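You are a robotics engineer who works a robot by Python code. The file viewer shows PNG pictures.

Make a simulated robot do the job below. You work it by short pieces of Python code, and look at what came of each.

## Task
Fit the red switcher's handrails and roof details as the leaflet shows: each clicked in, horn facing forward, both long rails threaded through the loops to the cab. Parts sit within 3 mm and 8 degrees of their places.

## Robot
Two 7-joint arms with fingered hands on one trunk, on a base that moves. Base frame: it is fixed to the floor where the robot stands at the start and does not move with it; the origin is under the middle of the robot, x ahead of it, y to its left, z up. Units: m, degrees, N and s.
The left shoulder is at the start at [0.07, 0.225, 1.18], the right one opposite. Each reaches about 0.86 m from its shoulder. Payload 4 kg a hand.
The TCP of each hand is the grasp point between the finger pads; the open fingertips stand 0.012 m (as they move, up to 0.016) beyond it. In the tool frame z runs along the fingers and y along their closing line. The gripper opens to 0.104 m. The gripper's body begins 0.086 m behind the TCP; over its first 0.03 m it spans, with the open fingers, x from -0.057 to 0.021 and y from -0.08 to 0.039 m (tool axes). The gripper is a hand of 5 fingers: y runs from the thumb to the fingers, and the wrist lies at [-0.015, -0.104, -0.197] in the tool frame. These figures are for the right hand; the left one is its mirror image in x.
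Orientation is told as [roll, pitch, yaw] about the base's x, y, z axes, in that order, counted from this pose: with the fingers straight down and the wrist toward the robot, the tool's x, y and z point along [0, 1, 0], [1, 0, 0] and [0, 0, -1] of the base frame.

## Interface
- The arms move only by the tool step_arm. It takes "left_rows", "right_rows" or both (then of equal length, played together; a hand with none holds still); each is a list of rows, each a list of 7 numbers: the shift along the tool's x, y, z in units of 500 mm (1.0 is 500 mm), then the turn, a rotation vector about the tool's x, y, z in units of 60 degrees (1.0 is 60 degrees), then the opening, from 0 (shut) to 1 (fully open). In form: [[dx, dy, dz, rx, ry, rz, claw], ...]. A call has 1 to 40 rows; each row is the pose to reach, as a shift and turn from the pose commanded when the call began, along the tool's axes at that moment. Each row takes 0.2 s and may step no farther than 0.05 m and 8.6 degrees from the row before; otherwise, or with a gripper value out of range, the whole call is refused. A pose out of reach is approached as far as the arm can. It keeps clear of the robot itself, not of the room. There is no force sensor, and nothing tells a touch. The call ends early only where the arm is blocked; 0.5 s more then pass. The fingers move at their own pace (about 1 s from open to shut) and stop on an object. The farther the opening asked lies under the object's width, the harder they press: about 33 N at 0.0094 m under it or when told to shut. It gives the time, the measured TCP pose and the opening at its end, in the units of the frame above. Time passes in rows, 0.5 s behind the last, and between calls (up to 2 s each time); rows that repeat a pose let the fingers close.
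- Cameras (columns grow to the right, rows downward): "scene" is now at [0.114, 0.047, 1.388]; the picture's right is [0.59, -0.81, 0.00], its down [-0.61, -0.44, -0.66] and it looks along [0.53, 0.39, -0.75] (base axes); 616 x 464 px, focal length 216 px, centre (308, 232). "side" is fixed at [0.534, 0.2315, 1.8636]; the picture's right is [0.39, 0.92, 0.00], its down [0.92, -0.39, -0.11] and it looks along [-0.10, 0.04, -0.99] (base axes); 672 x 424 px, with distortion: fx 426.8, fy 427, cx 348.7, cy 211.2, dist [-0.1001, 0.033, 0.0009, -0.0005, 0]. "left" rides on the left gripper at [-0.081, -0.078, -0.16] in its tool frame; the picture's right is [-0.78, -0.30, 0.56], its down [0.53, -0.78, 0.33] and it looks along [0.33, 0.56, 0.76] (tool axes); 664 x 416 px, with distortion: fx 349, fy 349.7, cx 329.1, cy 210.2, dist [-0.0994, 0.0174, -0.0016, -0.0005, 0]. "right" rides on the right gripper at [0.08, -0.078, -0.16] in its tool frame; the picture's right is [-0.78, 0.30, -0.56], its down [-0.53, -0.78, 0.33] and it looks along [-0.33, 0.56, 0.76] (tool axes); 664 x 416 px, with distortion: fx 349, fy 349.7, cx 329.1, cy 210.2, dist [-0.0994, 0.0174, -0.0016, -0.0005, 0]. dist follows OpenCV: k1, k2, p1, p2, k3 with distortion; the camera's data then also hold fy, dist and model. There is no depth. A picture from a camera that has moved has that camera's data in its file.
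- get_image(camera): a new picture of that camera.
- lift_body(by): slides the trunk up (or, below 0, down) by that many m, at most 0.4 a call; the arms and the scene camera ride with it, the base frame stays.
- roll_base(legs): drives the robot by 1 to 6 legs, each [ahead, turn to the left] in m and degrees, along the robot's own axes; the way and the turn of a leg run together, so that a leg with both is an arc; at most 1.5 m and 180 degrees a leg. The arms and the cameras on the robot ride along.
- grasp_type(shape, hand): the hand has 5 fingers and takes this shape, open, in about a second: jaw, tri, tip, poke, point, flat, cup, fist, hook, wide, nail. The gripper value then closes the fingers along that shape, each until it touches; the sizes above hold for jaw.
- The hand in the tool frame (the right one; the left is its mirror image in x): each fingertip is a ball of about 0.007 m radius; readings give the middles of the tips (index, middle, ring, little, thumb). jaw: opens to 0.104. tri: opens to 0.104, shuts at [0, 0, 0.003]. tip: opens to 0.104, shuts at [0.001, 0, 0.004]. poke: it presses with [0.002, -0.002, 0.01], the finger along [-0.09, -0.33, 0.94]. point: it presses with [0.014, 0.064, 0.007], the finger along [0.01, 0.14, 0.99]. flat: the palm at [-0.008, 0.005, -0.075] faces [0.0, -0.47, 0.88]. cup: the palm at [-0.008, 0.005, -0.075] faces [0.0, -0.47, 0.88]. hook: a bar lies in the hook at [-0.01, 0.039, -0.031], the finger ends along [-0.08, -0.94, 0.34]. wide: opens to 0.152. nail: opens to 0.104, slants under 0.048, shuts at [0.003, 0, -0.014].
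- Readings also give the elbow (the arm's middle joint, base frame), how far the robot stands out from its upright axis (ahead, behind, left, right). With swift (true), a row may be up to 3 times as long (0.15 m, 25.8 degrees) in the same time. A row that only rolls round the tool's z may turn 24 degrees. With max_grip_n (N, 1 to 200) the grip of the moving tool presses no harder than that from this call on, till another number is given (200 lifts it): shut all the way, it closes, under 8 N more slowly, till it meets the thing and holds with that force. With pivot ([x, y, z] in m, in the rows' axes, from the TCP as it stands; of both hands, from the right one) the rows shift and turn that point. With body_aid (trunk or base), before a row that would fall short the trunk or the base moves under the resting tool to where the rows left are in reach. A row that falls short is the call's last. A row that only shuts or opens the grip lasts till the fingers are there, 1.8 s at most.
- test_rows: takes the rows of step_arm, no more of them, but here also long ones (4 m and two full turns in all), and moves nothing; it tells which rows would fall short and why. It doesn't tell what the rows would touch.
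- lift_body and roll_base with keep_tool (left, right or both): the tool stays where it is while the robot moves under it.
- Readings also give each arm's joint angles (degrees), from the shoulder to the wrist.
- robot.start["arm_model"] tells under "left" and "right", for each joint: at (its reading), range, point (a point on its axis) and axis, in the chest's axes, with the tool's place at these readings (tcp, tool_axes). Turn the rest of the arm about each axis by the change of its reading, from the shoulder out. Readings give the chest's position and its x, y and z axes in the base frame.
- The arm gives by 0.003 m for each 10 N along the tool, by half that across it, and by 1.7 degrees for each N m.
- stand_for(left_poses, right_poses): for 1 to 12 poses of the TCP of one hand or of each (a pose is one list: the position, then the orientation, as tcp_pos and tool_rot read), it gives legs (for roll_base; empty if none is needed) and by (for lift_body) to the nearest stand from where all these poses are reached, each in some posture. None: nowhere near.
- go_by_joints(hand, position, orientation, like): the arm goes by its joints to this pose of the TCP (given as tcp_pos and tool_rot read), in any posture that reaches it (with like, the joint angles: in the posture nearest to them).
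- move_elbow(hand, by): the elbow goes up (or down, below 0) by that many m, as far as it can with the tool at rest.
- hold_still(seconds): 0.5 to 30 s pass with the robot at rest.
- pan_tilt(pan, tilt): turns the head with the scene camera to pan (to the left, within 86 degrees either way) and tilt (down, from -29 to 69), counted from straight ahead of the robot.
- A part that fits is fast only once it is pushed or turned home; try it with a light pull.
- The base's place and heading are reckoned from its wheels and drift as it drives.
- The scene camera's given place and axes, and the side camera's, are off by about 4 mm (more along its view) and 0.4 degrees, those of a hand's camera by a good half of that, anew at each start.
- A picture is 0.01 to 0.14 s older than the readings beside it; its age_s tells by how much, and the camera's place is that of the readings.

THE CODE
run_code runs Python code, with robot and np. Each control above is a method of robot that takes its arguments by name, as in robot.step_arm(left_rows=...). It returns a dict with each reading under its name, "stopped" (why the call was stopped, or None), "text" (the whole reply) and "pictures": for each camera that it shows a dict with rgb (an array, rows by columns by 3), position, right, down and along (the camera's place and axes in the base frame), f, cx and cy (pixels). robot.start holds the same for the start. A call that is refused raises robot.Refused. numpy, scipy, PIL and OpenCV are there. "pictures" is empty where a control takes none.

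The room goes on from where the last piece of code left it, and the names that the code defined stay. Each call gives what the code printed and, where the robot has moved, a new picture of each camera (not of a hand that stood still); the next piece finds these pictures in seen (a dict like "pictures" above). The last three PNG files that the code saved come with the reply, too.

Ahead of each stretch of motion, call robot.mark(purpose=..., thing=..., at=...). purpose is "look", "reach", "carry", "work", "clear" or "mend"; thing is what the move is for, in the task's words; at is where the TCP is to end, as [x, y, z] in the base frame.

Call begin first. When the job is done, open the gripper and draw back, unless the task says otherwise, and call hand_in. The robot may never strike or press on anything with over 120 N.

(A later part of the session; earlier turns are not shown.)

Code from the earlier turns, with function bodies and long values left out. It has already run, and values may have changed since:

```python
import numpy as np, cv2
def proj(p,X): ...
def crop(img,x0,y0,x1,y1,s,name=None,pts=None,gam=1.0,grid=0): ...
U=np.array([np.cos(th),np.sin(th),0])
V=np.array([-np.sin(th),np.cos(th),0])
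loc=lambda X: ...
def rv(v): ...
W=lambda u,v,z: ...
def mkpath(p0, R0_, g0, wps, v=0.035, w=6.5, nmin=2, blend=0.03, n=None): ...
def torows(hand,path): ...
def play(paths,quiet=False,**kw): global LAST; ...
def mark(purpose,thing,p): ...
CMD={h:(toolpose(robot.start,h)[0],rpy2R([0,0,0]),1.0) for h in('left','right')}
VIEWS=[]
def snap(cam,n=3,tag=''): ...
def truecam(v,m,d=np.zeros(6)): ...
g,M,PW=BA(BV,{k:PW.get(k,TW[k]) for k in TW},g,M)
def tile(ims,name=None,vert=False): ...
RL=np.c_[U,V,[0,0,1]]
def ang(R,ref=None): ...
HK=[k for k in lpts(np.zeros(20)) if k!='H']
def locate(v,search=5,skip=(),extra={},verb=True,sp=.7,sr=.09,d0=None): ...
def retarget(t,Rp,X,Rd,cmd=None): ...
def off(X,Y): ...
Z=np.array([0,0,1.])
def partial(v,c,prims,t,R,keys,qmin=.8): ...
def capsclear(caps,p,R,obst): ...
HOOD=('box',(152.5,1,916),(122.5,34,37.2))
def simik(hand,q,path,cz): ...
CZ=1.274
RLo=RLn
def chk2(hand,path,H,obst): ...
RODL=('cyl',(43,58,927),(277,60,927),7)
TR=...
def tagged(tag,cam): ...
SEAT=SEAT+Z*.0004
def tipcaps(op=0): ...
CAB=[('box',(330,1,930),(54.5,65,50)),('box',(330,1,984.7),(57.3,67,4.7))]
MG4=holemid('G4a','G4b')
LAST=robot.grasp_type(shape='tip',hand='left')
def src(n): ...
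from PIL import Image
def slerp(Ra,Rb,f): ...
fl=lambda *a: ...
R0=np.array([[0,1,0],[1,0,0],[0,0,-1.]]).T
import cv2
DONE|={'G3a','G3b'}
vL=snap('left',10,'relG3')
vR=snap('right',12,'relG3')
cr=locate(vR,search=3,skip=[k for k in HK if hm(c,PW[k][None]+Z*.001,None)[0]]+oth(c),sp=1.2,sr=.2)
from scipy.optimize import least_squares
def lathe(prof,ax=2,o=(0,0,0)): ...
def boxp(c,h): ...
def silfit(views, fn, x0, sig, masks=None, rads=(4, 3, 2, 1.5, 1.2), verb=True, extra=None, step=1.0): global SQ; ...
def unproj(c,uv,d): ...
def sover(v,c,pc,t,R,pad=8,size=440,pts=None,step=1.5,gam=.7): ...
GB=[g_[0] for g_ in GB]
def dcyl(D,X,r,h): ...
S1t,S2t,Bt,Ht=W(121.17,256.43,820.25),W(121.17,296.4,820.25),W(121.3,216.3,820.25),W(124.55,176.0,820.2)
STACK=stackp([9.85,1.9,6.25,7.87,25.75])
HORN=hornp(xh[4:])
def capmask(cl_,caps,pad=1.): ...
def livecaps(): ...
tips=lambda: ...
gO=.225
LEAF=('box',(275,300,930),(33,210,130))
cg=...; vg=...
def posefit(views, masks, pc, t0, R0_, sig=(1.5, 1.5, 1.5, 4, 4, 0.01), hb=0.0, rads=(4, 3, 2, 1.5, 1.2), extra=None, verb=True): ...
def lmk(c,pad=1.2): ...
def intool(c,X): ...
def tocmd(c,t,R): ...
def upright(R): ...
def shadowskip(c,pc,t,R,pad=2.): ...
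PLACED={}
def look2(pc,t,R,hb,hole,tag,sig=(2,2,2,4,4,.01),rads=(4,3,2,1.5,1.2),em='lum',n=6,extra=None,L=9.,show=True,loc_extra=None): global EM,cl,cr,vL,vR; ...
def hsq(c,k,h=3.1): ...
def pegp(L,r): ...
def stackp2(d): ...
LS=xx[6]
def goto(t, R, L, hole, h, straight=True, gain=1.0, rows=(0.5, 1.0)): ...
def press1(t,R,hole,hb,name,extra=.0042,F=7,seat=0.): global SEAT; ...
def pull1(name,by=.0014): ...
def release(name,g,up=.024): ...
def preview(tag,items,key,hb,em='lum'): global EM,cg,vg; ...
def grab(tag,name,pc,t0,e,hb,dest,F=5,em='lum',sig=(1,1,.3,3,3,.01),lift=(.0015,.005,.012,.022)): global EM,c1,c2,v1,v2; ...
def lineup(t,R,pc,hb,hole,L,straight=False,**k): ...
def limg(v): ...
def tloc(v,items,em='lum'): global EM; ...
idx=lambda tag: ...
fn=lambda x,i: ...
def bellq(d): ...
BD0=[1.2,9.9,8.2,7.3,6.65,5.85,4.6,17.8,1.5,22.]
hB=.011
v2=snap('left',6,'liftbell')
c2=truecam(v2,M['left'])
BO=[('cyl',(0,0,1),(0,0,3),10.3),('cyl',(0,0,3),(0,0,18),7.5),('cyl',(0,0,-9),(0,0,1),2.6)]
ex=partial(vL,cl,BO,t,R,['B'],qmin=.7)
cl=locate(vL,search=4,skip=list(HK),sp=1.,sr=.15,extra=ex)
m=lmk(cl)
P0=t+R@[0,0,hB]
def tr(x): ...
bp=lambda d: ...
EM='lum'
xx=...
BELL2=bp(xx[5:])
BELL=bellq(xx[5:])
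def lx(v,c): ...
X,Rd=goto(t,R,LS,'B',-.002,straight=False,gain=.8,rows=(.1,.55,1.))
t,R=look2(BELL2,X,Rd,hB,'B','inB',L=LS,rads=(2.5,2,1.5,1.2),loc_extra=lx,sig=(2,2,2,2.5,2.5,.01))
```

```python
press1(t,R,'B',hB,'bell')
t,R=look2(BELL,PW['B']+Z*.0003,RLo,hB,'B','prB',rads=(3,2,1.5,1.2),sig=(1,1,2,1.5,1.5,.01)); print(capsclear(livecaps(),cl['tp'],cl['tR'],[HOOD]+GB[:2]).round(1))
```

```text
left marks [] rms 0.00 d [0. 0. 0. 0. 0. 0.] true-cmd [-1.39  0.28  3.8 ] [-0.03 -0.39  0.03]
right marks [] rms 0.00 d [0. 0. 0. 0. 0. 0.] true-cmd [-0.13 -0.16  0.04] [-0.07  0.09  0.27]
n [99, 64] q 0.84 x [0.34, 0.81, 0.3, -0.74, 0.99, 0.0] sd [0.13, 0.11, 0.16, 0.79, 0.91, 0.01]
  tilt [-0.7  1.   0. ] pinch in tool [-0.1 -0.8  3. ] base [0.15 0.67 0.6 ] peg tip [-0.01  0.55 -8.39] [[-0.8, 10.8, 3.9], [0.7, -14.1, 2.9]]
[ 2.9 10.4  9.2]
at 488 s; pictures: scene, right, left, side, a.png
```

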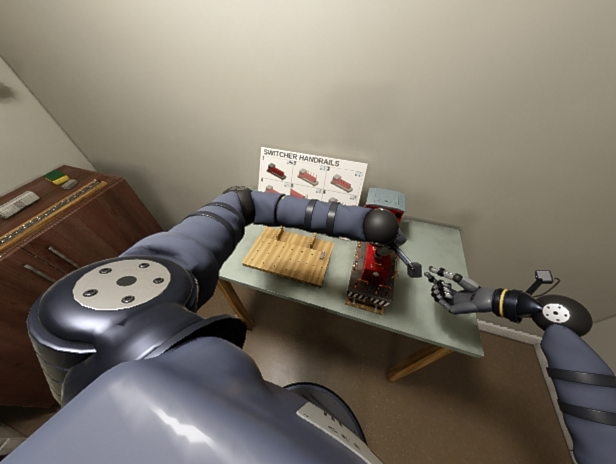

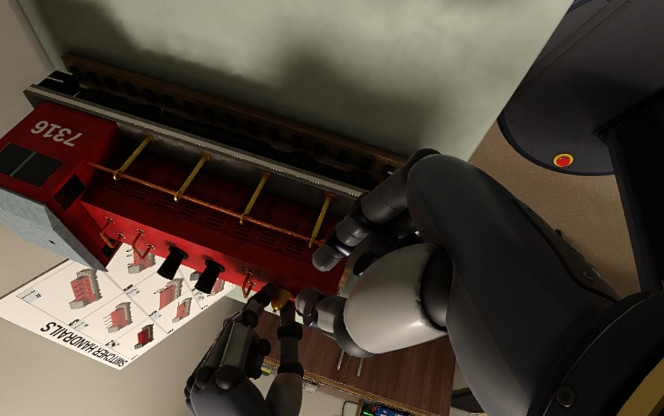

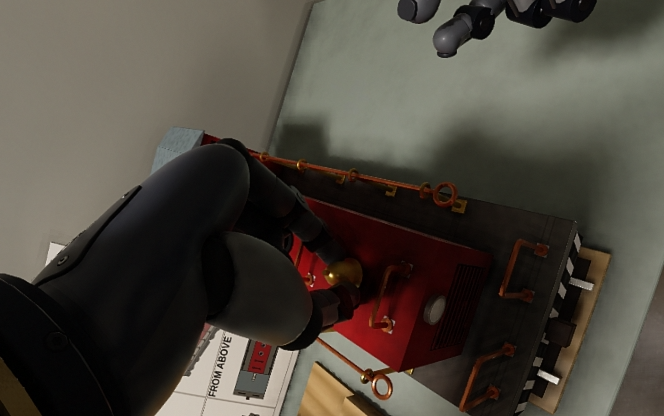

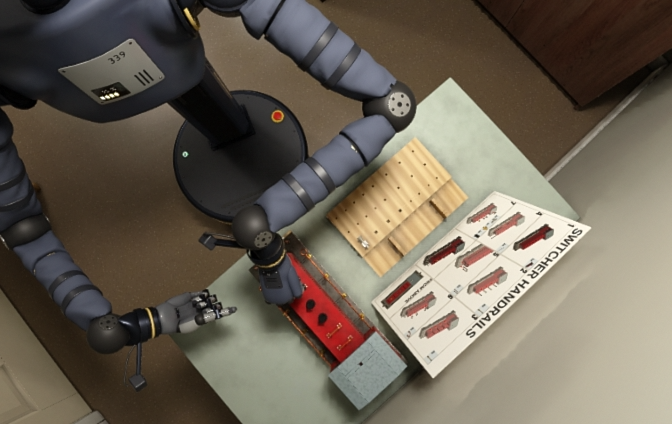

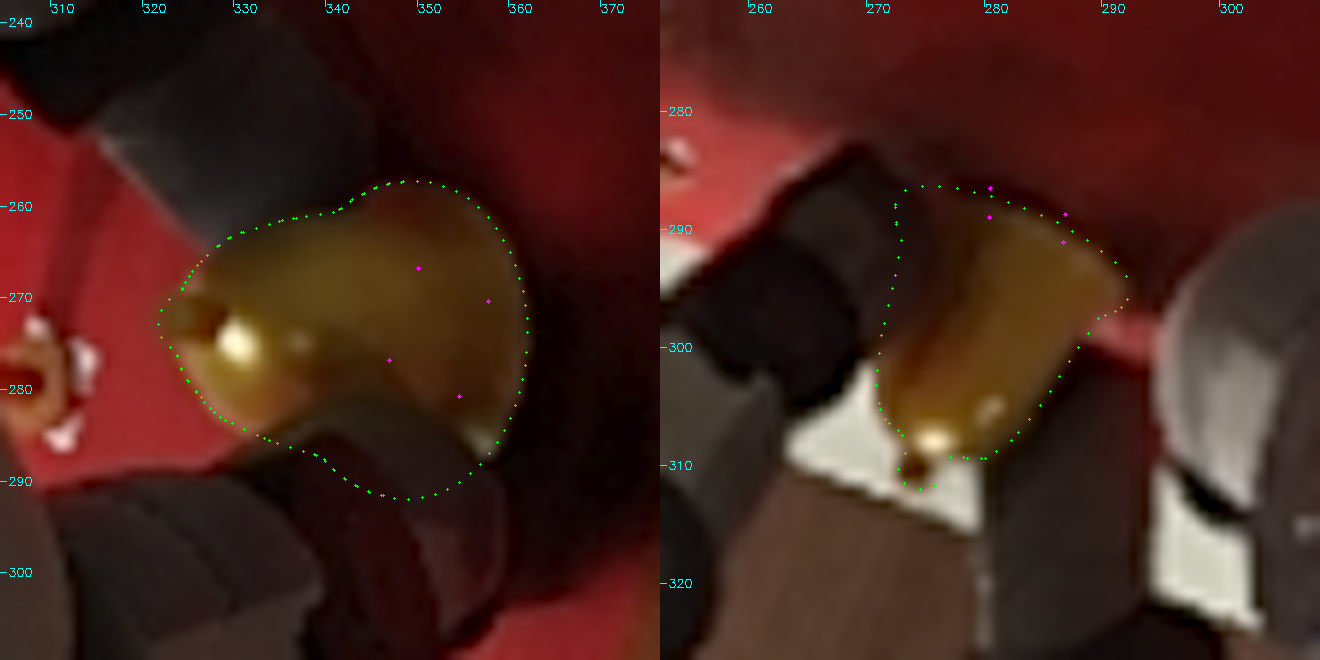

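```python
def relR(v,extra_mask=None):
    global EM
    EM='lum'; c=truecam(v,M['right']); X0=PW['S1']; its=[(STACK,PW['S1']),(STACK,PW['S2'])]
    x=silfit([(v,c)],lambda x,i:([p_+RLo.T@(X-X0)*1000 for m_,X in its for p_ in m_],X0+RL@x/1000,RLo),[0,0,0],[1,.3,1],[extra_mask],verb=False,rads=(2.5,2,1.5,1.2))
    c=dict(c); c['position']=c['position']-RL@x/1000; c['tp']=c['tp']-RL@x/1000; return c
def bellz(v):
    c=relR(v); t,R=posefit([(v,c)],[lmk(cl)],BELL,PW['B']+Z*.0003,RLo,sig=(1,.01,2,.01,1.,.01),rads=(2,1.5,1.2),verb=False); return off(t,PW['B']),round(SQ,2)
print('pressed',bellz(vR))
pull1('bell',.0019)
t,R=look2(BELL,PW['B']+Z*.0005,RLo,hB,'B','plB',rads=(3,2,1.5,1.2),sig=(1,1,2,1.5,1.5,.01)); print('pulled',bellz(vR))
```

```text
pressed (array([-0.01,  0.  ,  0.84]), np.float64(0.88))
left marks [] rms 0.00 d [0. 0. 0. 0. 0. 0.] true-cmd [-1.29  0.94 -1.85] [ 0.1  -0.07  0.01]
right marks [] rms 0.00 d [0. 0. 0. 0. 0. 0.] true-cmd [-0.46 -1.04 -0.78] [-0.05  0.18  0.25]
n [100, 66] q 0.90 x [-0.5, 1.15, 0.1, -0.69, -0.24, -0.0] sd [0.12, 0.11, 0.15, 0.82, 0.86, 0.01]
  tilt [-0.7 -0.2 -0. ] pinch in tool [-1.  -1.3  3.3] base [-0.45  1.01  0.6 ] peg tip [-0.41  0.91 -8.4 ] [[-0.8, 10.8, 3.9], [0.7, -14.1, 2.9]]
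pulled (array([-0.08,  0.  ,  0.9 ]), np.float64(0.86))
at 489 s; pictures: scene, right, side, a.png
```

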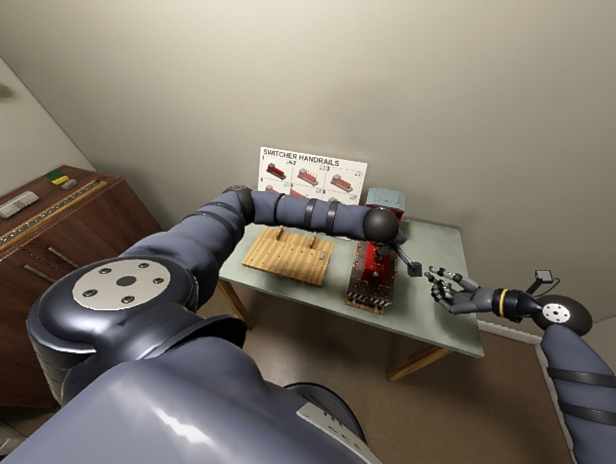

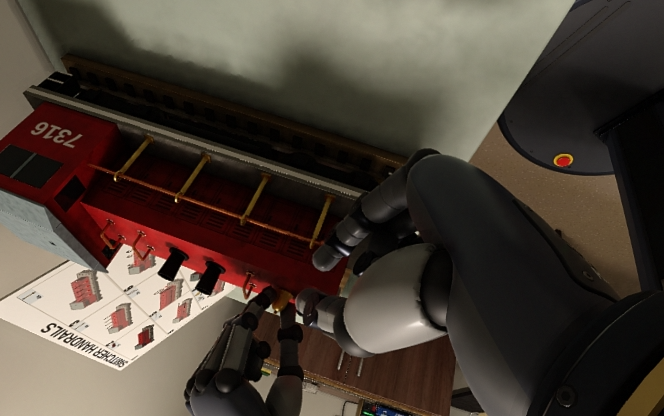

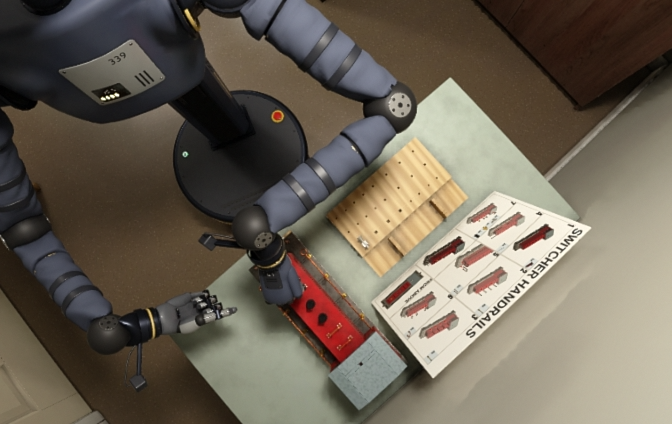

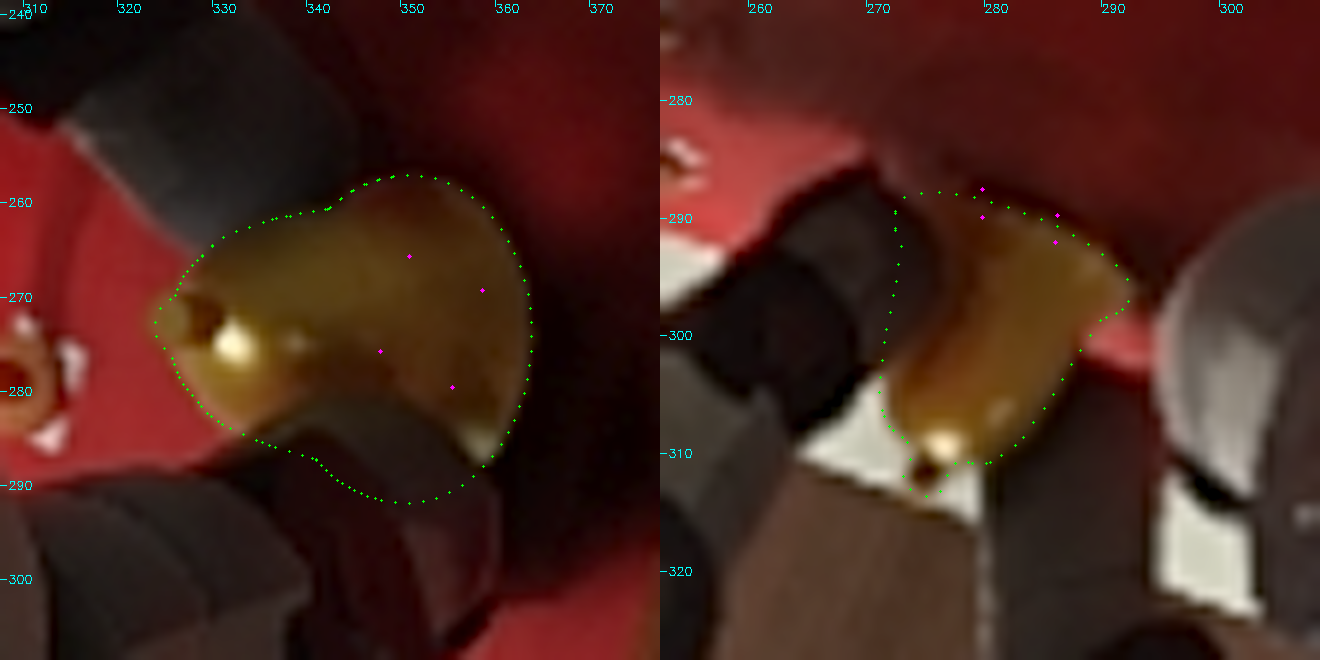

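```python
PLACED['B']=(BELL,PW['B']+Z*.0008,RLo); DONE.add('B'); SEATB=SEAT.copy()
def holec(v,c,X,h=3.1,win=9):
    q=proj(c,[X])[0]; x0,y0=int(round(q[0]))-win,int(round(q[1]))-win; g=v['rgb'][y0:y0+2*win+1,x0:x0+2*win+1].astype(float).mean(-1); g=g**1.6
    yy,xx_=np.mgrid[:g.shape[0],:g.shape[1]]; poly=proj(c,[X+RLo@[a*h/1000,b*h/1000,0] for a,b in((-1,-1),(1,-1),(1,1),(-1,1))])-[x0,y0]
    e=np.roll(poly,-1,0)-poly; n=np.c_[e[:,1],-e[:,0]]; n/=np.linalg.norm(n,axis=1)[:,None]; n*=np.sign(((poly-poly.mean(0))*n).sum())
    sd=((np.stack([xx_,yy],-1)[...,None,:]-poly)*n).sum(-1).max(-1); ring=(sd>2.4)&(sd<4); bg=np.median(g[ring]); w=np.clip(bg*.85-g,0,None)*(sd<2.4)
    return np.array([(w*xx_).sum(),(w*yy).sum()])/w.sum()+[x0,y0],w.sum()/(bg*.85)/cv2.contourArea(poly.astype(np.float32))
obs=[]
for v in VIEWS[300:]:
    if v['cam'] in('left','right') and 'c' in v and np.abs(v.get('d',[0])).max()>0 and v['tag'] in('alG4','inG4','prG4','plG4','relG4','hovG3','alG3a','inG3a','rpG3','relG3','hovS2','alS2','inS2'):
        c=v['c']; q=proj(c,[PW['H']])[0]
        if not(15<q[0]<650 and 15<q[1]<400) or (v['cam']=='left' and 'S2' in v['tag']): continue
        uv,ar=holec(v,c,PW['H']); print(v['tag'],v['cam'],(uv-q).round(2),round(ar,2)); 
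        if ar>.35: obs.append((c,uv))
f=lambda x:np.concatenate([(proj(c,[PW['H']+RL@x/1000])[0]-uv) for c,uv in obs]); s=least_squares(f,np.zeros(3),loss='soft_l1',f_scale=.3); print(s.x.round(2),np.abs(s.fun).mean().round(2),len(obs))
Hn=PW['H']+RL@s.x/1000
ims=[]
for tag,cam in(('alG4','left'),('hovG3','left'),('relG3','left'),('inS2','right')):
    v=tagged(tag,cam); c=v['c']; q=proj(c,[Hn])[0].astype(int); ims.append(crop(v['rgb'],q[0]-12,q[1]-12,q[0]+12,q[1]+12,13,pts=proj(c,[Hn+RLo@[a*.0031,b*.0031,0] for a in(-1,1) for b in(-1,1)])))
tile(ims,'a.png'); print(loc(Hn)*1000, 'line of hood holes',[(loc(PW[k])*1000).round(2) for k in('B','S1','S2')],loc(MG4)*1000)
```

```text
alG4 left [-0.16  0.23] 0.96
alG4 right [0.42 0.09] 0.86
inG4 left [-0.18  0.28] 1.01
inG4 right [0.92 0.3 ] 0.87
prG4 left [-0.15  0.38] 0.98
prG4 right [0.87 0.2 ] 0.82
plG4 left [-0.05  0.16] 0.99
plG4 right [0.94 0.39] 0.76
relG4 left [-0.07  0.35] 0.96
relG4 right [0.82 0.21] 0.86
hovG3 left [-0.19  0.41] 0.98
hovG3 right [0.46 0.15] 0.83
alG3a left [-0.16  0.49] 0.98
alG3a right [0.62 0.17] 0.85
inG3a left [-0.06  0.92] 1.02
inG3a right [0.59 0.21] 0.89
rpG3 left [-0.07  0.63] 1.02
rpG3 right [0.73 0.24] 0.82
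relG3 left [0.07 0.16] 1.04
relG3 right [0.66 0.14] 0.85
hovS2 right [0.57 0.65] 0.87
alS2 right [0.8  0.41] 0.88
inS2 right [0.73 0.42] 0.92
[-0.74  0.04  0.04] 0.13 23
[2.99022612e+02 7.23955806e-01 9.89311476e+02] line of hood holes [array([ 7.5530e+01, -8.7000e-01,  9.5319e+02]), array([ 1.4364e+02, -4.0000e-01,  9.5319e+02]), array([ 1.8166e+02, -1.3000e-01,  9.5319e+02])] [2.51674253e+02 3.52451915e-01 9.53186899e+02]
at 489 s; pictures: a.png
```

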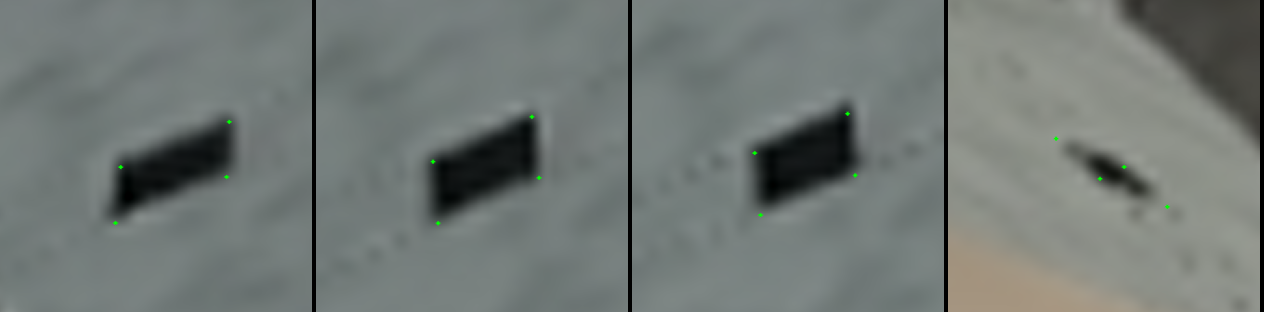

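```python
PW['H']=Hn
cP=np.array([-.05,1,.03]); cP/=np.linalg.norm(cP); aP=np.cross(cP,[0,0,1.]); aP/=np.linalg.norm(aP); BP=np.c_[aP,cP,np.cross(aP,cP)]
def Rh(tilt,Rb=None,roll=0): return (RL if Rb is None else Rb)@rv([0,0,-90])@R0@rv([0,tilt,0])@rv([roll,0,0])@BP.T
HP=np.array([-.0005,-.0008,.0035]); hH=.0158
q0=LAST['left_joint angles']
for tilt in(15,25,35,45):
    Rr=Rh(tilt); pT=Ht+Z*hH-Rr@HP; pH=Hn+Z*hH-Rh(tilt,RLo)@HP
    pa=mkpath(*CMD['left'],[(W(100,100,1010),slerp(CMD['left'][1],Rr,.4),0.),(pT,Rr,0.)],v=.05,w=10); s1=simik('left',q0,pa,CZ)
    pb=mkpath(pT,Rr,0.,[(W(170,100,1030),Rr,0.),(pH,Rh(tilt,RLo),0.)],v=.05,w=10); s2=simik('left',s1[-1][0],pb,CZ); Q=np.array([q for q,_ in s1+s2])
    print(tilt,'tray',s1[-1][0].round(0),'roof',s2[-1][0].round(0),'min',Q.min(0).round(0),'max',Q.max(0).round(0),'cam',(RL.T@Rr@[-81,-78,-164]).round(0),capsclear(tipcaps(6),pH,Rr,fl(CAB,LEAF)).round(0),capsclear(tipcaps(6),pT,Rr,fl(TR[0],LEAF)).round(0))
print(q0)
```

```text
15 tray [ 52.  63. -84.  93.  98. -26. -61.] roof [ 77.  27. -76.  49. 100. -53. -61.] min [ 52.  27. -84.  49.  35. -81. -61.] max [ 77.  65. -73. 119. 100. -26.  47.] cam [-124.   79.  134.] [18.  8. 37.] [ 8. 78.]
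25 tray [  61.   65. -100.   99.   74.  -11.  -40.] roof [ 79.  33. -86.  62.  96. -40. -55.] min [  55.   33. -100.   62.   35.  -81.  -55.] max [ 81.  67. -75. 121.  96. -11.  47.] cam [-145.   79.  111.] [18.  8. 37.] [ 8. 90.]
35 tray [ 47.  67. -87. 102.  19. -10.   2.] roof [  88.   36. -106.   71.   90.  -22.  -42.] min [  47.   36. -107.   71.   19.  -81.  -42.] max [ 91.  67. -76. 123.  90. -10.  47.] cam [-162.   79.   84.] [18.  8. 37.] [  8. 102.]
45 tray [ 32.  66. -75. 104. -21. -13.  29.] roof [  89.   37. -111.   78.   51.  -16.   -8.] min [  32.   37. -111.   78.  -21.  -81.   -8.] max [ 89.  68. -75. 125.  51. -13.  48.] cam [-174.   79.   54.] [18.  8. 37.] [  8. 110.]
[62.4, 35.5, -76.7, 112.1, 34.2, -81.7, 48.8]
at 489 s; pictures: none, as the robot has not moved
```

```python
RH=Rh(15); pT=Ht-U*.0005+Z*hH-RH@HP+V*.0006+U*.0005+Z*.0003; pH=Hn+Z*hH-Rh(15,RLo)@HP; gH=.15; Rc=CMD['left'][1]
st0=(SEAT+Z*.026,Rc,gO)
wps=[(W(85,65,1008),slerp(Rc,RH,.35),.2),(W(118,160,930),slerp(Rc,RH,.92),gH),(pT+Z*.04,RH,gH),(pT+Z*.012,RH,gH)]
path=mkpath(*st0,wps,v=.036,blend=.035)+[(pT+Z*.004,RH,gH),(pT,RH,gH)]
for a,b,_ in path: print((loc(a)*1000).round(0),end=' ')
OB=fl(HOOD,RODL,CAB,GB,TR[0],LEAF,('box',(180,190,830),(22,4,12)))
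cl_=np.min([capsclear(tipcaps(8),a,b,OB) for a,b,_ in path],0).round(0); print(cl_)
pb=mkpath(pT,RH,0.,[(W(150,140,960),RH,0.),(W(250,30,1045),RH,0.),(pH,Rh(15,RLo),0.)],v=.045)
print(len(path),len(pb),robot.test_rows(left_rows=torows('left',[st0]+path+pb))['text'][:300])
```

```text
[ 78.   2. 995.] [ 79.  10. 996.] [  80.   25. 1000.] [  83.   44. 1004.] [  86.   63. 1004.] [ 90.  80. 995.] [ 96.  97. 982.] [102. 113. 969.] [107. 129. 955.] [113. 145. 942.] [118. 160. 923.] [122. 171. 896.] [124. 176. 871.] [124. 176. 857.] [124. 176. 852.] [124. 176. 844.] [124. 176. 840.] [ 30.  41. 139. 135.  24.  20.  88. 107.   9.  78.  26.]
17 11 every row is in reach
left fingertips at the last pose, as now bent (base frame): [[0.741, 0.163, 1.005], [0.729, 0.175, 1.067], [0.741, 0.182, 1.079], [0.75, 0.187, 1.087], [0.733, 0.186, 1.005]]
at 489 s; pictures: scene, side
```

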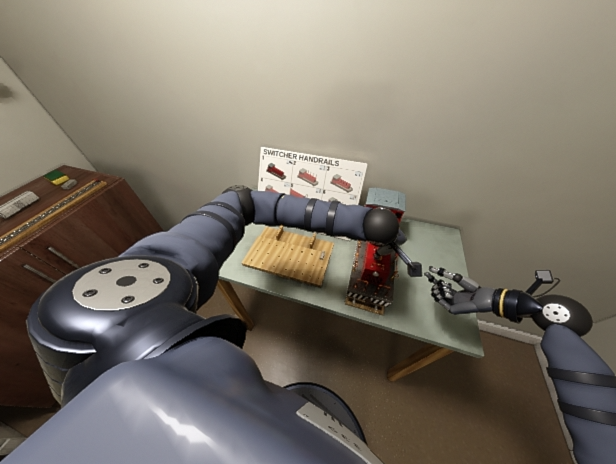

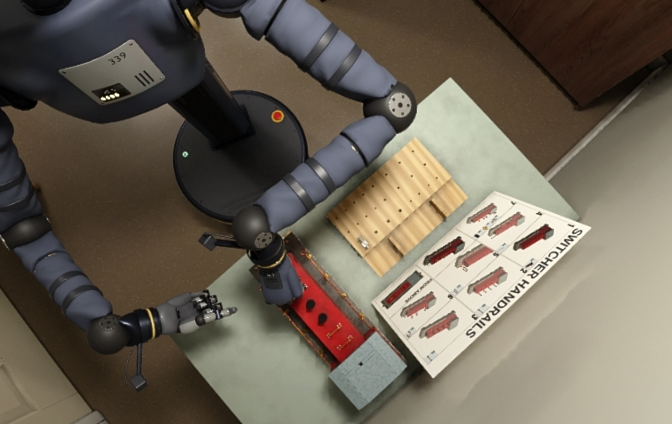

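```python
release('bell',.21,up=.026); print(tips())
mark('reach','horn',pT); play({'left':path},quiet=True); print(LAST['left_joint angles'])
t0,e=preview('prehorn',[(HORN,Ht)],HP,hH,em='chr')
print('bell at rest',bellz(snap('right',8,'afterB')))
Image.fromarray(sover(vg,cg,HORN,t0,RL,size=900,pad=25,pts=proj(cg,[cg['tp']+cg['tR']@y for y in(HP,*np.array(LAST['left_fingertips'])[[0,4]])]+[t0+Z*hH]))).save('a.png')
```

```text
[[0.1, 18.6, 4.3], [0.1, -18.9, 2.5]]
[49.9, 63.3, -81.2, 93.2, 96.5, -26.2, -60.4]
n [142] q 0.81 x [-1.78, 0.43, 0.84] sd [0.43, 0.34, 0.55]
pinch error [0.51 0.09 0.95] [[-1.3, 14.8, 4.2], [0.6, -15.6, 3.5]]
bell at rest (array([0.31, 0.  , 0.99]), np.float64(0.86))
at 495 s; pictures: scene, right, left, side, a.png
```

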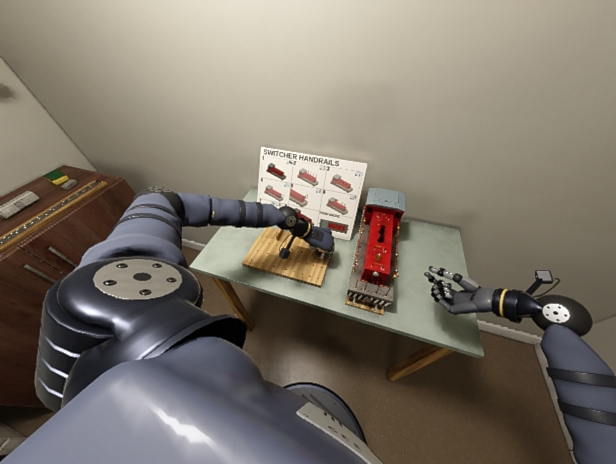

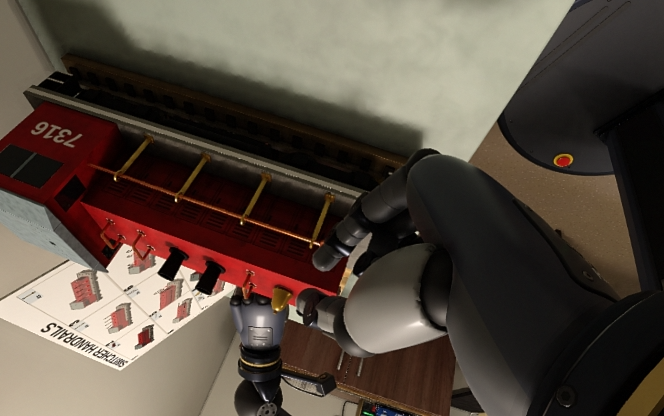

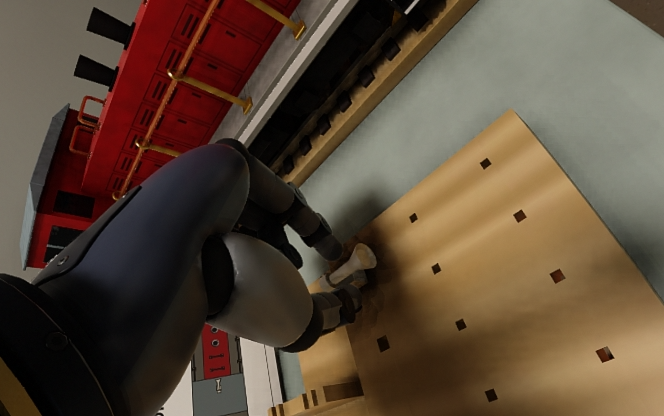

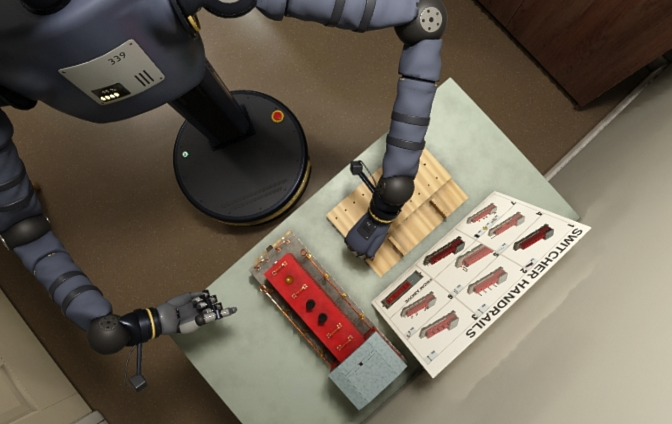

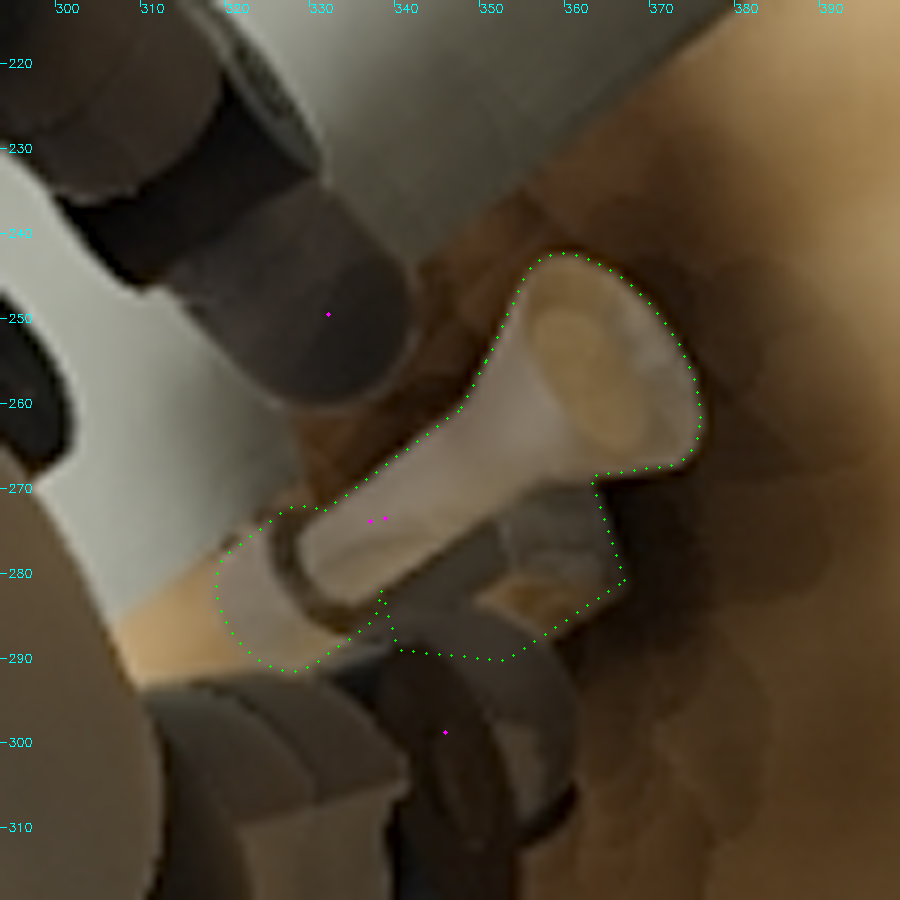

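```python
ob=[]
for k,X in [(k,W(*(loc(PW[k])*1000)[:2],820.25)) for k in('g1a','g1b','g2a','g2b','g3a','g3b','g4a','g4b')]+[('bell',W(121.3,216.3,820.25))]:
    q=proj(cg,[X])[0]
    if 15<q[0]<650 and 15<q[1]<400:
        uv,ar=holec(vg,cg,X,h=3.1 if k=='bell' else 2.2,win=12); print(k,(uv-q).round(2),round(ar,2)); ob.append((X,uv))
f=lambda x:np.r_[np.concatenate([proj(cg,[X+RL@x/1000])[0]-uv for X,uv in ob])/.35,x/1.5]; s=least_squares(f,np.zeros(3),loss='soft_l1'); print(s.x.round(2),np.sqrt(np.diag(np.linalg.inv(s.jac.T@s.jac))).round(2))
xz=s.x[2]; EM='chr'; t0,R_=posefit([(vg,cg)],[lmk(cg,1.5)],HORN,Ht+RL@s.x/1000,RL,sig=(1,1,.1,.01,.01,2),rads=(2.5,2,1.5,1.2)); e=t0+Z*hH-cg['tp']-cg['tR']@HP; print('error',(RL.T@e*1000).round(2),ang(R_,RL).round(1))
```

```text
g1a [ 2.48 -0.05] 0.83
g1b [ 3.14 -0.68] 0.74
g2a [ 2.67 -0.84] 0.8
g2b [ 2.77 -0.01] 0.82
g3a [ 3.22 -0.34] 0.7
g3b [3.98 0.25] 0.66
g4a [ 2.86 -0.18] 0.8
g4b [3.05 0.05] 0.79
bell [ 1.54 -0.14] 1.14
[-1.03  0.39 -0.44] [0.1  0.07 0.27]
n [140] q 0.79 x [0.18, -0.82, 0.03, 0.0, 0.0, -0.43] sd [0.12, 0.13, 0.1, 0.01, 0.01, 0.42]
error [ 1.43 -0.77 -0.3 ] [ 0.   0.  -0.4]
at 495 s; pictures: none, as the robot has not moved
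```

```python
t0=t0+Z*.0004+V*.0003-U*.0003
t,R=grab('horn','horn',HORN,t0,np.zeros(3),hH,Hn+Z*.019,em='chr',sig=(1,1,.4,3,3,3))
```

```text
[[-1.1, 9.7, 3.7], [0.5, -11.9, 3.0]]
n [113] q 0.89 x [-0.3, 0.63, 0.13, 2.02, 1.35, -1.49] sd [0.34, 0.31, 0.36, 1.21, 0.57, 0.62]
[-0.3   0.63  0.13] [ 2.   1.3 -1.5] [ 0.2 -0.1  3.7]
[[-1.1, 9.7, 3.7], [0.4, -12.9, 4.0]]
n [107] q 0.89 x [-0.19, 0.19, 0.06, -1.14, -2.52, 0.32] sd [0.37, 0.32, 0.48, 1.91, 0.97, 0.65]
[ 0.9 -1.2 -1.1] [ 0.  -0.3  3.6]
at 498 s; pictures: scene, left, side, a.png
```

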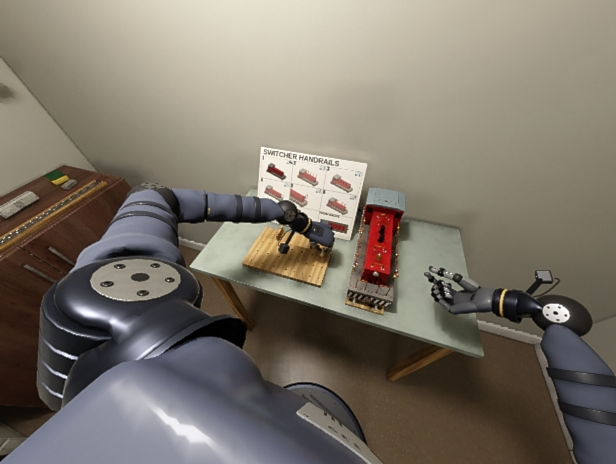

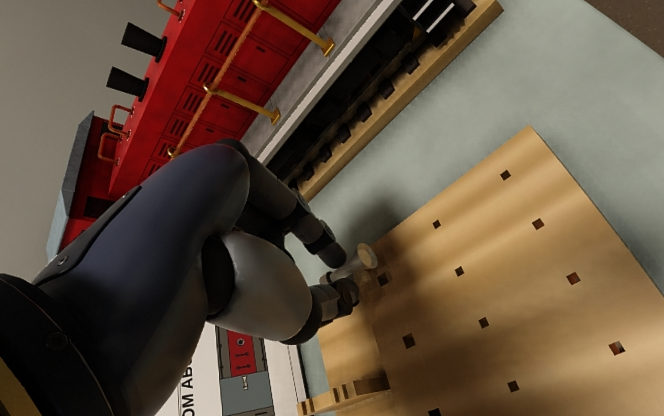

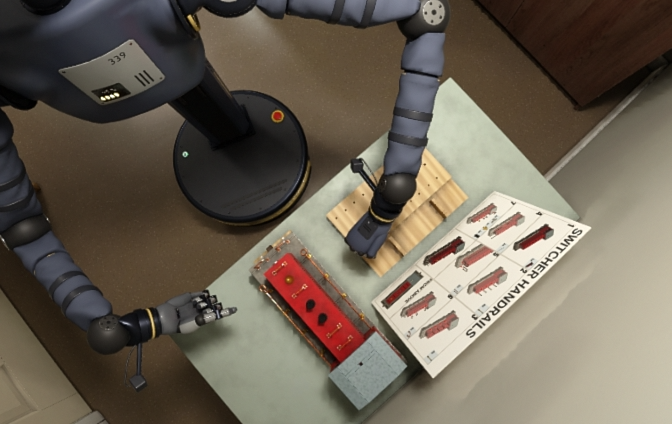

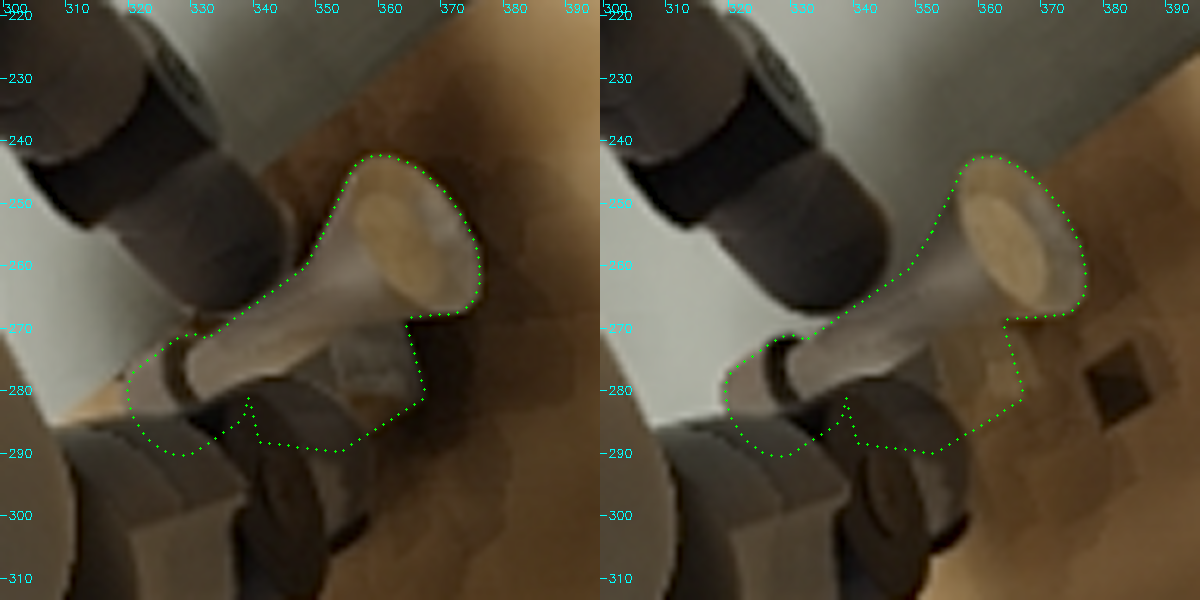

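```python
ob=[]
for k,X in [(k,W(*(loc(PW[k])*1000)[:2],820.25)) for k in('g1a','g1b','g2a','g2b','g3a','g3b','g4a','g4b')]+[('bell',W(121.3,216.3,820.25))]:
    q=proj(c2,[X])[0]
    if 15<q[0]<650 and 15<q[1]<400: ob.append((X,holec(v2,c2,X,h=3.1 if k=='bell' else 2.2,win=12)[0]))
f=lambda x:np.r_[np.concatenate([proj(c2,[X+RL@x/1000])[0]-uv for X,uv in ob])/.35,x/1.5]; s=least_squares(f,np.zeros(3),loss='soft_l1'); o_=RL@s.x/1000
uv=holec(v2,c2,Ht+o_,win=12)[0]; s2=least_squares(lambda x:proj(c2,[Ht+o_+RL@[x[0],x[1],0]/1000])[0]-uv,[0,0]); print('tray hole from the block centre',s2.x.round(2),s.x.round(2))
v3=snap('left',6,'lifthorn2'); c3=truecam(v3,M['left']); EM='chr'
t3,R3=posefit([(v3,c3)],[lmk(c3)],HORN,t,R,sig=(.7,.7,.7,3,3,3),hb=hH,rads=(2.5,2,1.5,1.2)); print(ang(R3,R).round(1),off(t3,t))
tcm,Rcm=tocmd(c3,t3,R3); Xh=Hn+Z*.018
tg=retarget(tcm,Rcm,Xh+V*.0008+U*.0008,RLo); Rc=CMD['left'][1]
wps=[(W(128,168,925),slerp(Rc,tg[1],.3),0.),(W(185,95,1035),slerp(Rc,tg[1],.7),0.),(tg[0]+Z*.022-U*.02+V*.012,tg[1],0.),(tg[0]+Z*.008,tg[1],0.)]
path=mkpath(*CMD['left'],wps,v=.03,blend=.03)+[(tg[0]+Z*.003,tg[1],0.),tg]
for a,b,_ in path: print((loc(a)*1000).round(0),end=' ')
HC=[(np.array(Rc.T@(tcm+Rcm@np.array(a_)/1000-CMD['left'][0])*1000),np.array(Rc.T@(tcm+Rcm@np.array(b_)/1000-CMD['left'][0])*1000),r_) for a_,b_,r_ in(((-21,0,14.4),(12,0,14.4),7.5),((0,0,-7),(0,0,5),3),((0,0,5),(0,0,6),8.5))]
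print('horn clear',np.min([capsclear(HC,a,b,fl(HOOD,RODL,CAB,GB,LEAF,('cyl',(181.7,0,953),(181.7,0,975),9))) for a,b,_ in path],0).round(0))
ok=chk2('left',path,tipcaps(3),fl(HOOD,RODL,CAB,GB,TR[0],LEAF))
```

```text
tray hole from the block centre [0.25 0.05] [-0.95  0.23 -0.39]
n [110] q 0.90 x [-0.11, 0.1, 0.17, 0.04, -0.13, 0.06] sd [0.37, 0.31, 0.47, 1.68, 0.91, 0.63]
[ 0.  -0.1  0.1] [-0.07  0.11  0.17]
[124. 175. 866.] [125. 174. 877.] [126. 171. 897.] [130. 165. 923.] [140. 153. 947.] [151. 139. 969.] [162. 124. 991.] [ 174.  110. 1013.] [ 188.   93. 1031.] [ 208.   75. 1038.] [ 230.   56. 1041.] [ 251.   37. 1044.] [ 272.   20. 1046.] [ 288.    8. 1042.] [ 296.    3. 1037.] [2.990e+02 1.000e+00 1.034e+03] [2.990e+02 1.000e+00 1.029e+03] [2.990e+02 1.000e+00 1.026e+03] horn clear [ 50.  66.  17.   8. 105.  75.  45.  46.  18.  54.]
left 18 q min [ 52.  27. -80.  49.  93. -56. -58.] max [ 78.  67. -73. 101.  98. -29. -41.] end [ 77.  27. -73.  49.  98. -56. -58.] elbow [0.37 0.36 1.21] lowest elbow 1.18
  min clear [66. 64. 36. 26. 92. 73. 59. 64. 35. 13.]
   every row is in reach
at 498 s; pictures: scene, side
```

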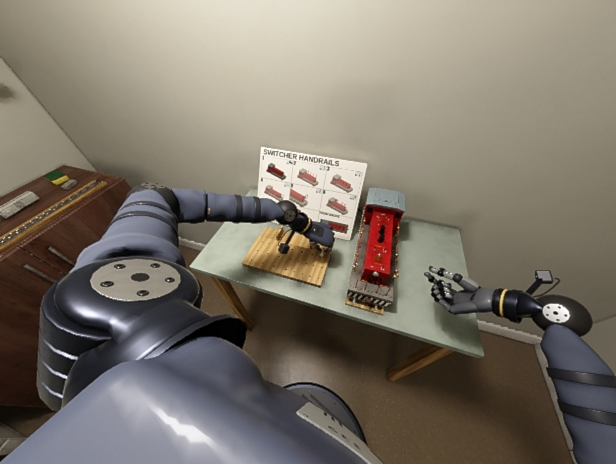

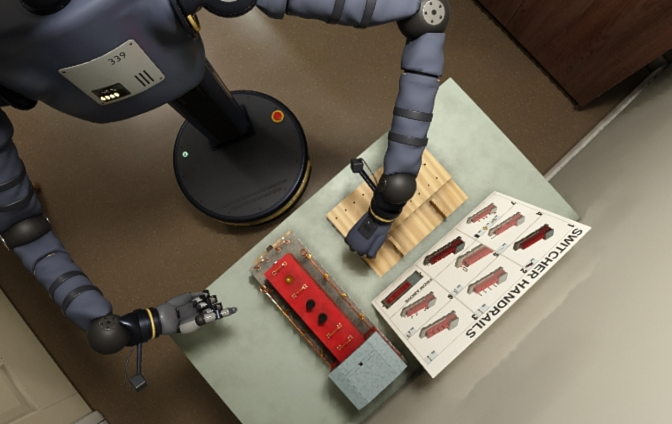

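```python
play({'left':path},quiet=True); print(tips(),LAST['left_joint angles'])
HORN2=HORN+lathe([(-LS,1.4),(-LS+1.3,2.5),(1,2.5)])
vL=snap('left',8,'hovH'); vR=snap('right',10,'hovH'); cl=truecam(vL,M['left']); cr=relR(vR)
Image.fromarray(np.hstack([sover(v,c,HORN2,Xh,RLo,size=660,pad=18,pts=hsq(c,'H')) for v,c in((vL,cl),(vR,cr))])).save('a.png')
```

```text
[[-1.3, 10.1, 5.1], [-0.7, -11.9, 2.6]] [77.4, 27.2, -72.6, 49.6, 98.1, -55.7, -58.4]
at 502 s; pictures: scene, left, side, a.png
```

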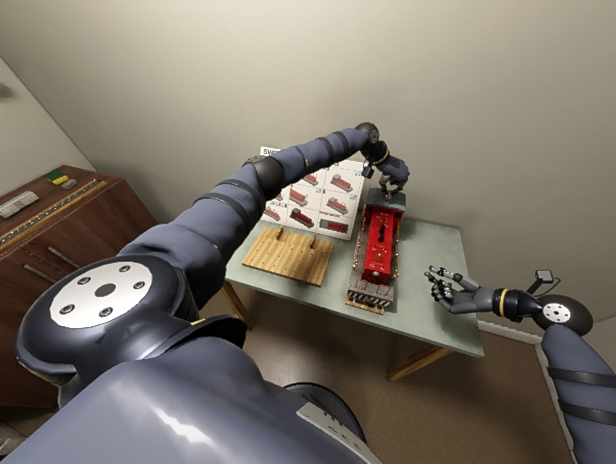

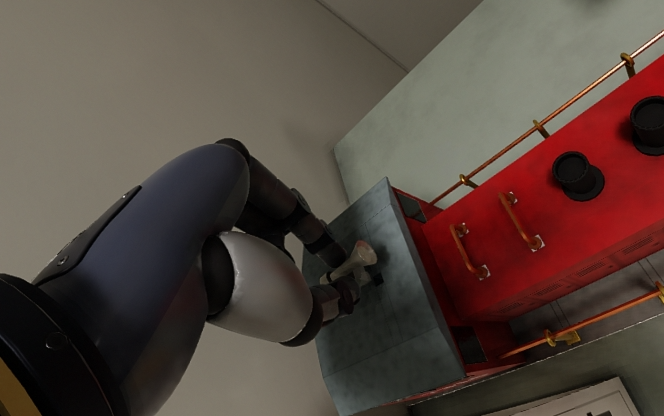

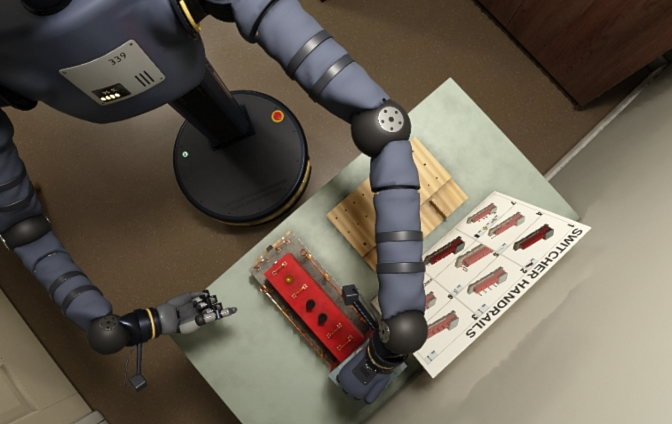

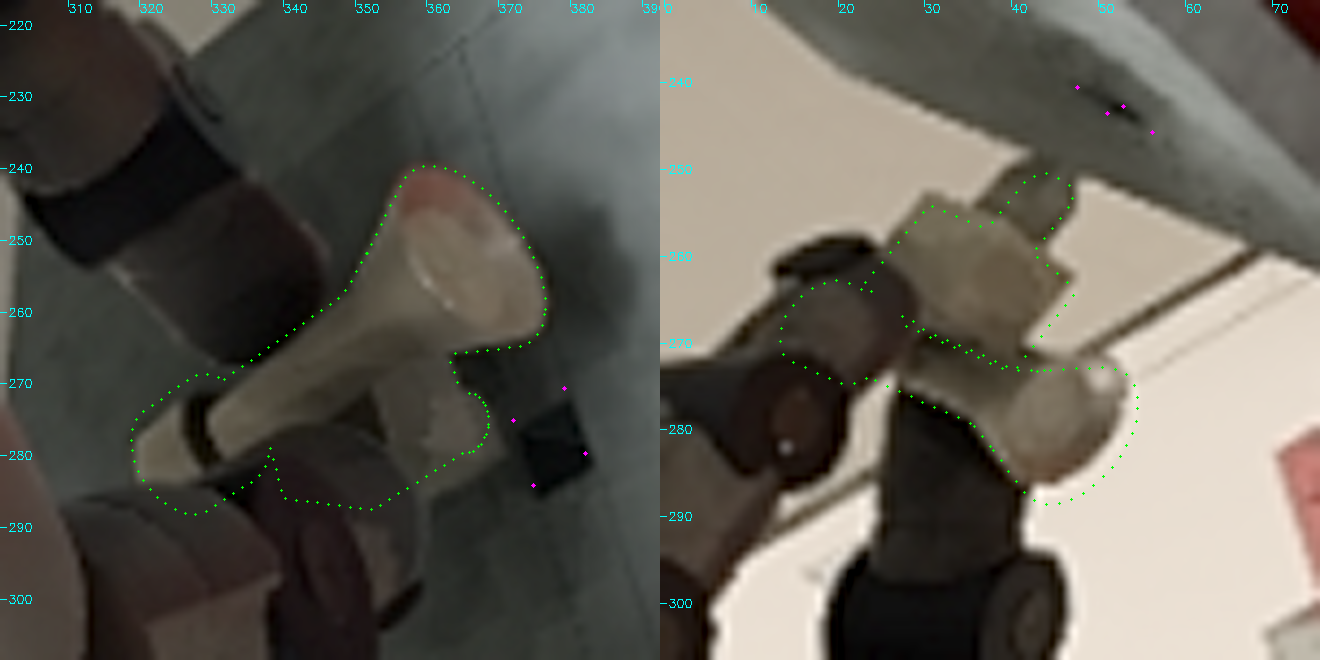

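```python
def relL(v):
    global EM
    EM='lum'; c=truecam(v,M['left']); X0=PW['S2']
    x=silfit([(v,c)],lambda x,i:(STACK,X0+RL@x/1000,RLo),[0,0,0],[1,1,.7],[None],verb=False,rads=(3,2,1.5,1.2))
    c=dict(c); c['position']=c['position']-RL@x/1000; c['tp']=c['tp']-RL@x/1000; c['x']=x; return c
def shiftc(c,d): c=dict(c); c['position']=c['position']+d; c['tp']=c['tp']+d; return c
RES={}
for nm,v,c in(('L',vL,relL(vL)),('R',vR,relR(vR))):
    d=np.zeros(3)
    for it in range(3):
        uv,ar=holec(v,shiftc(c,d),Hn,win=12); dd=unproj(c,uv[None],np.array([(Hn-c['position'])@c['along']]))[0]-Hn; d=-dd
    RES[nm]=d; print(nm,(RL.T@d*1000).round(2),round(ar,2),c.get('x'))
cl=shiftc(relL(vL),RES['L']); cr=shiftc(relR(vR),RES['R'])
def hpeg(L,w): return [np.vstack([boxp((0,0,-L),(w*.6,w*.6,.001)),boxp((0,0,(-L+1.2+1)/2),(w,w,(L-1.2+1)/2))])]
m=lmk(cl); P0=Xh+Z*hH
def tr(x): R_=RL@rv(x[3:6])@RL.T@RLo; return P0+RL@x[:3]/1000-R_@[0,0,hH],R_
for em in('lum','mix'):
    EM=em; xx=silfit([(vL,cl),(vR,cr)],lambda x,i:(HORN+hpeg(*x[6:]),*tr(x)),[0,0,-1,0,0,0,9,2.5],[2,2,2,4,4,4,1.5,.5],[m,m],rads=(3,2.5,2,1.5,1.2),step=.8)
    t,R=tr(xx); LH=xx[6]; HORN2=HORN+hpeg(*xx[6:]); print(ang(R,RLo).round(1),'tip',off(t+R@[0,0,-LH/1000],Hn),intool(cl,t+R@[0,0,hH]))
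    Image.fromarray(np.hstack([sover(v,c,HORN2,t,R,size=660,pad=14,pts=hsq(c,'H')) for v,c in((vL,cl),(vR,cr))])).save('a.png' if em=='lum' else 'b.png')
```

```text
L [-0.62  0.04 -0.57] 1.44 [-0.64749404  1.33248504  0.52131477]
R [-3.92  0.64  0.58] 2.28 None
n [176, 134] q 0.71 x [-1.23, 0.47, 0.24, 2.85, 0.71, 3.18, 7.93, 2.77] sd [0.12, 0.13, 0.14, 0.62, 0.41, 0.42, 0.32, 0.12]
[2.9 0.7 3.2] tip [-1.56  1.65 10.34] [-1.4 -1.1  0.6]
n [179, 131] q 0.78 x [-1.32, 0.46, 0.31, 4.02, 0.5, 3.49, 8.36, 2.83] sd [0.11, 0.14, 0.15, 0.75, 0.42, 0.43, 0.36, 0.12]
[4.  0.5 3.5] tip [-1.59  2.14 10.01] [-1.5 -1.1  0.6]
at 502 s; pictures: a.png, b.png
```

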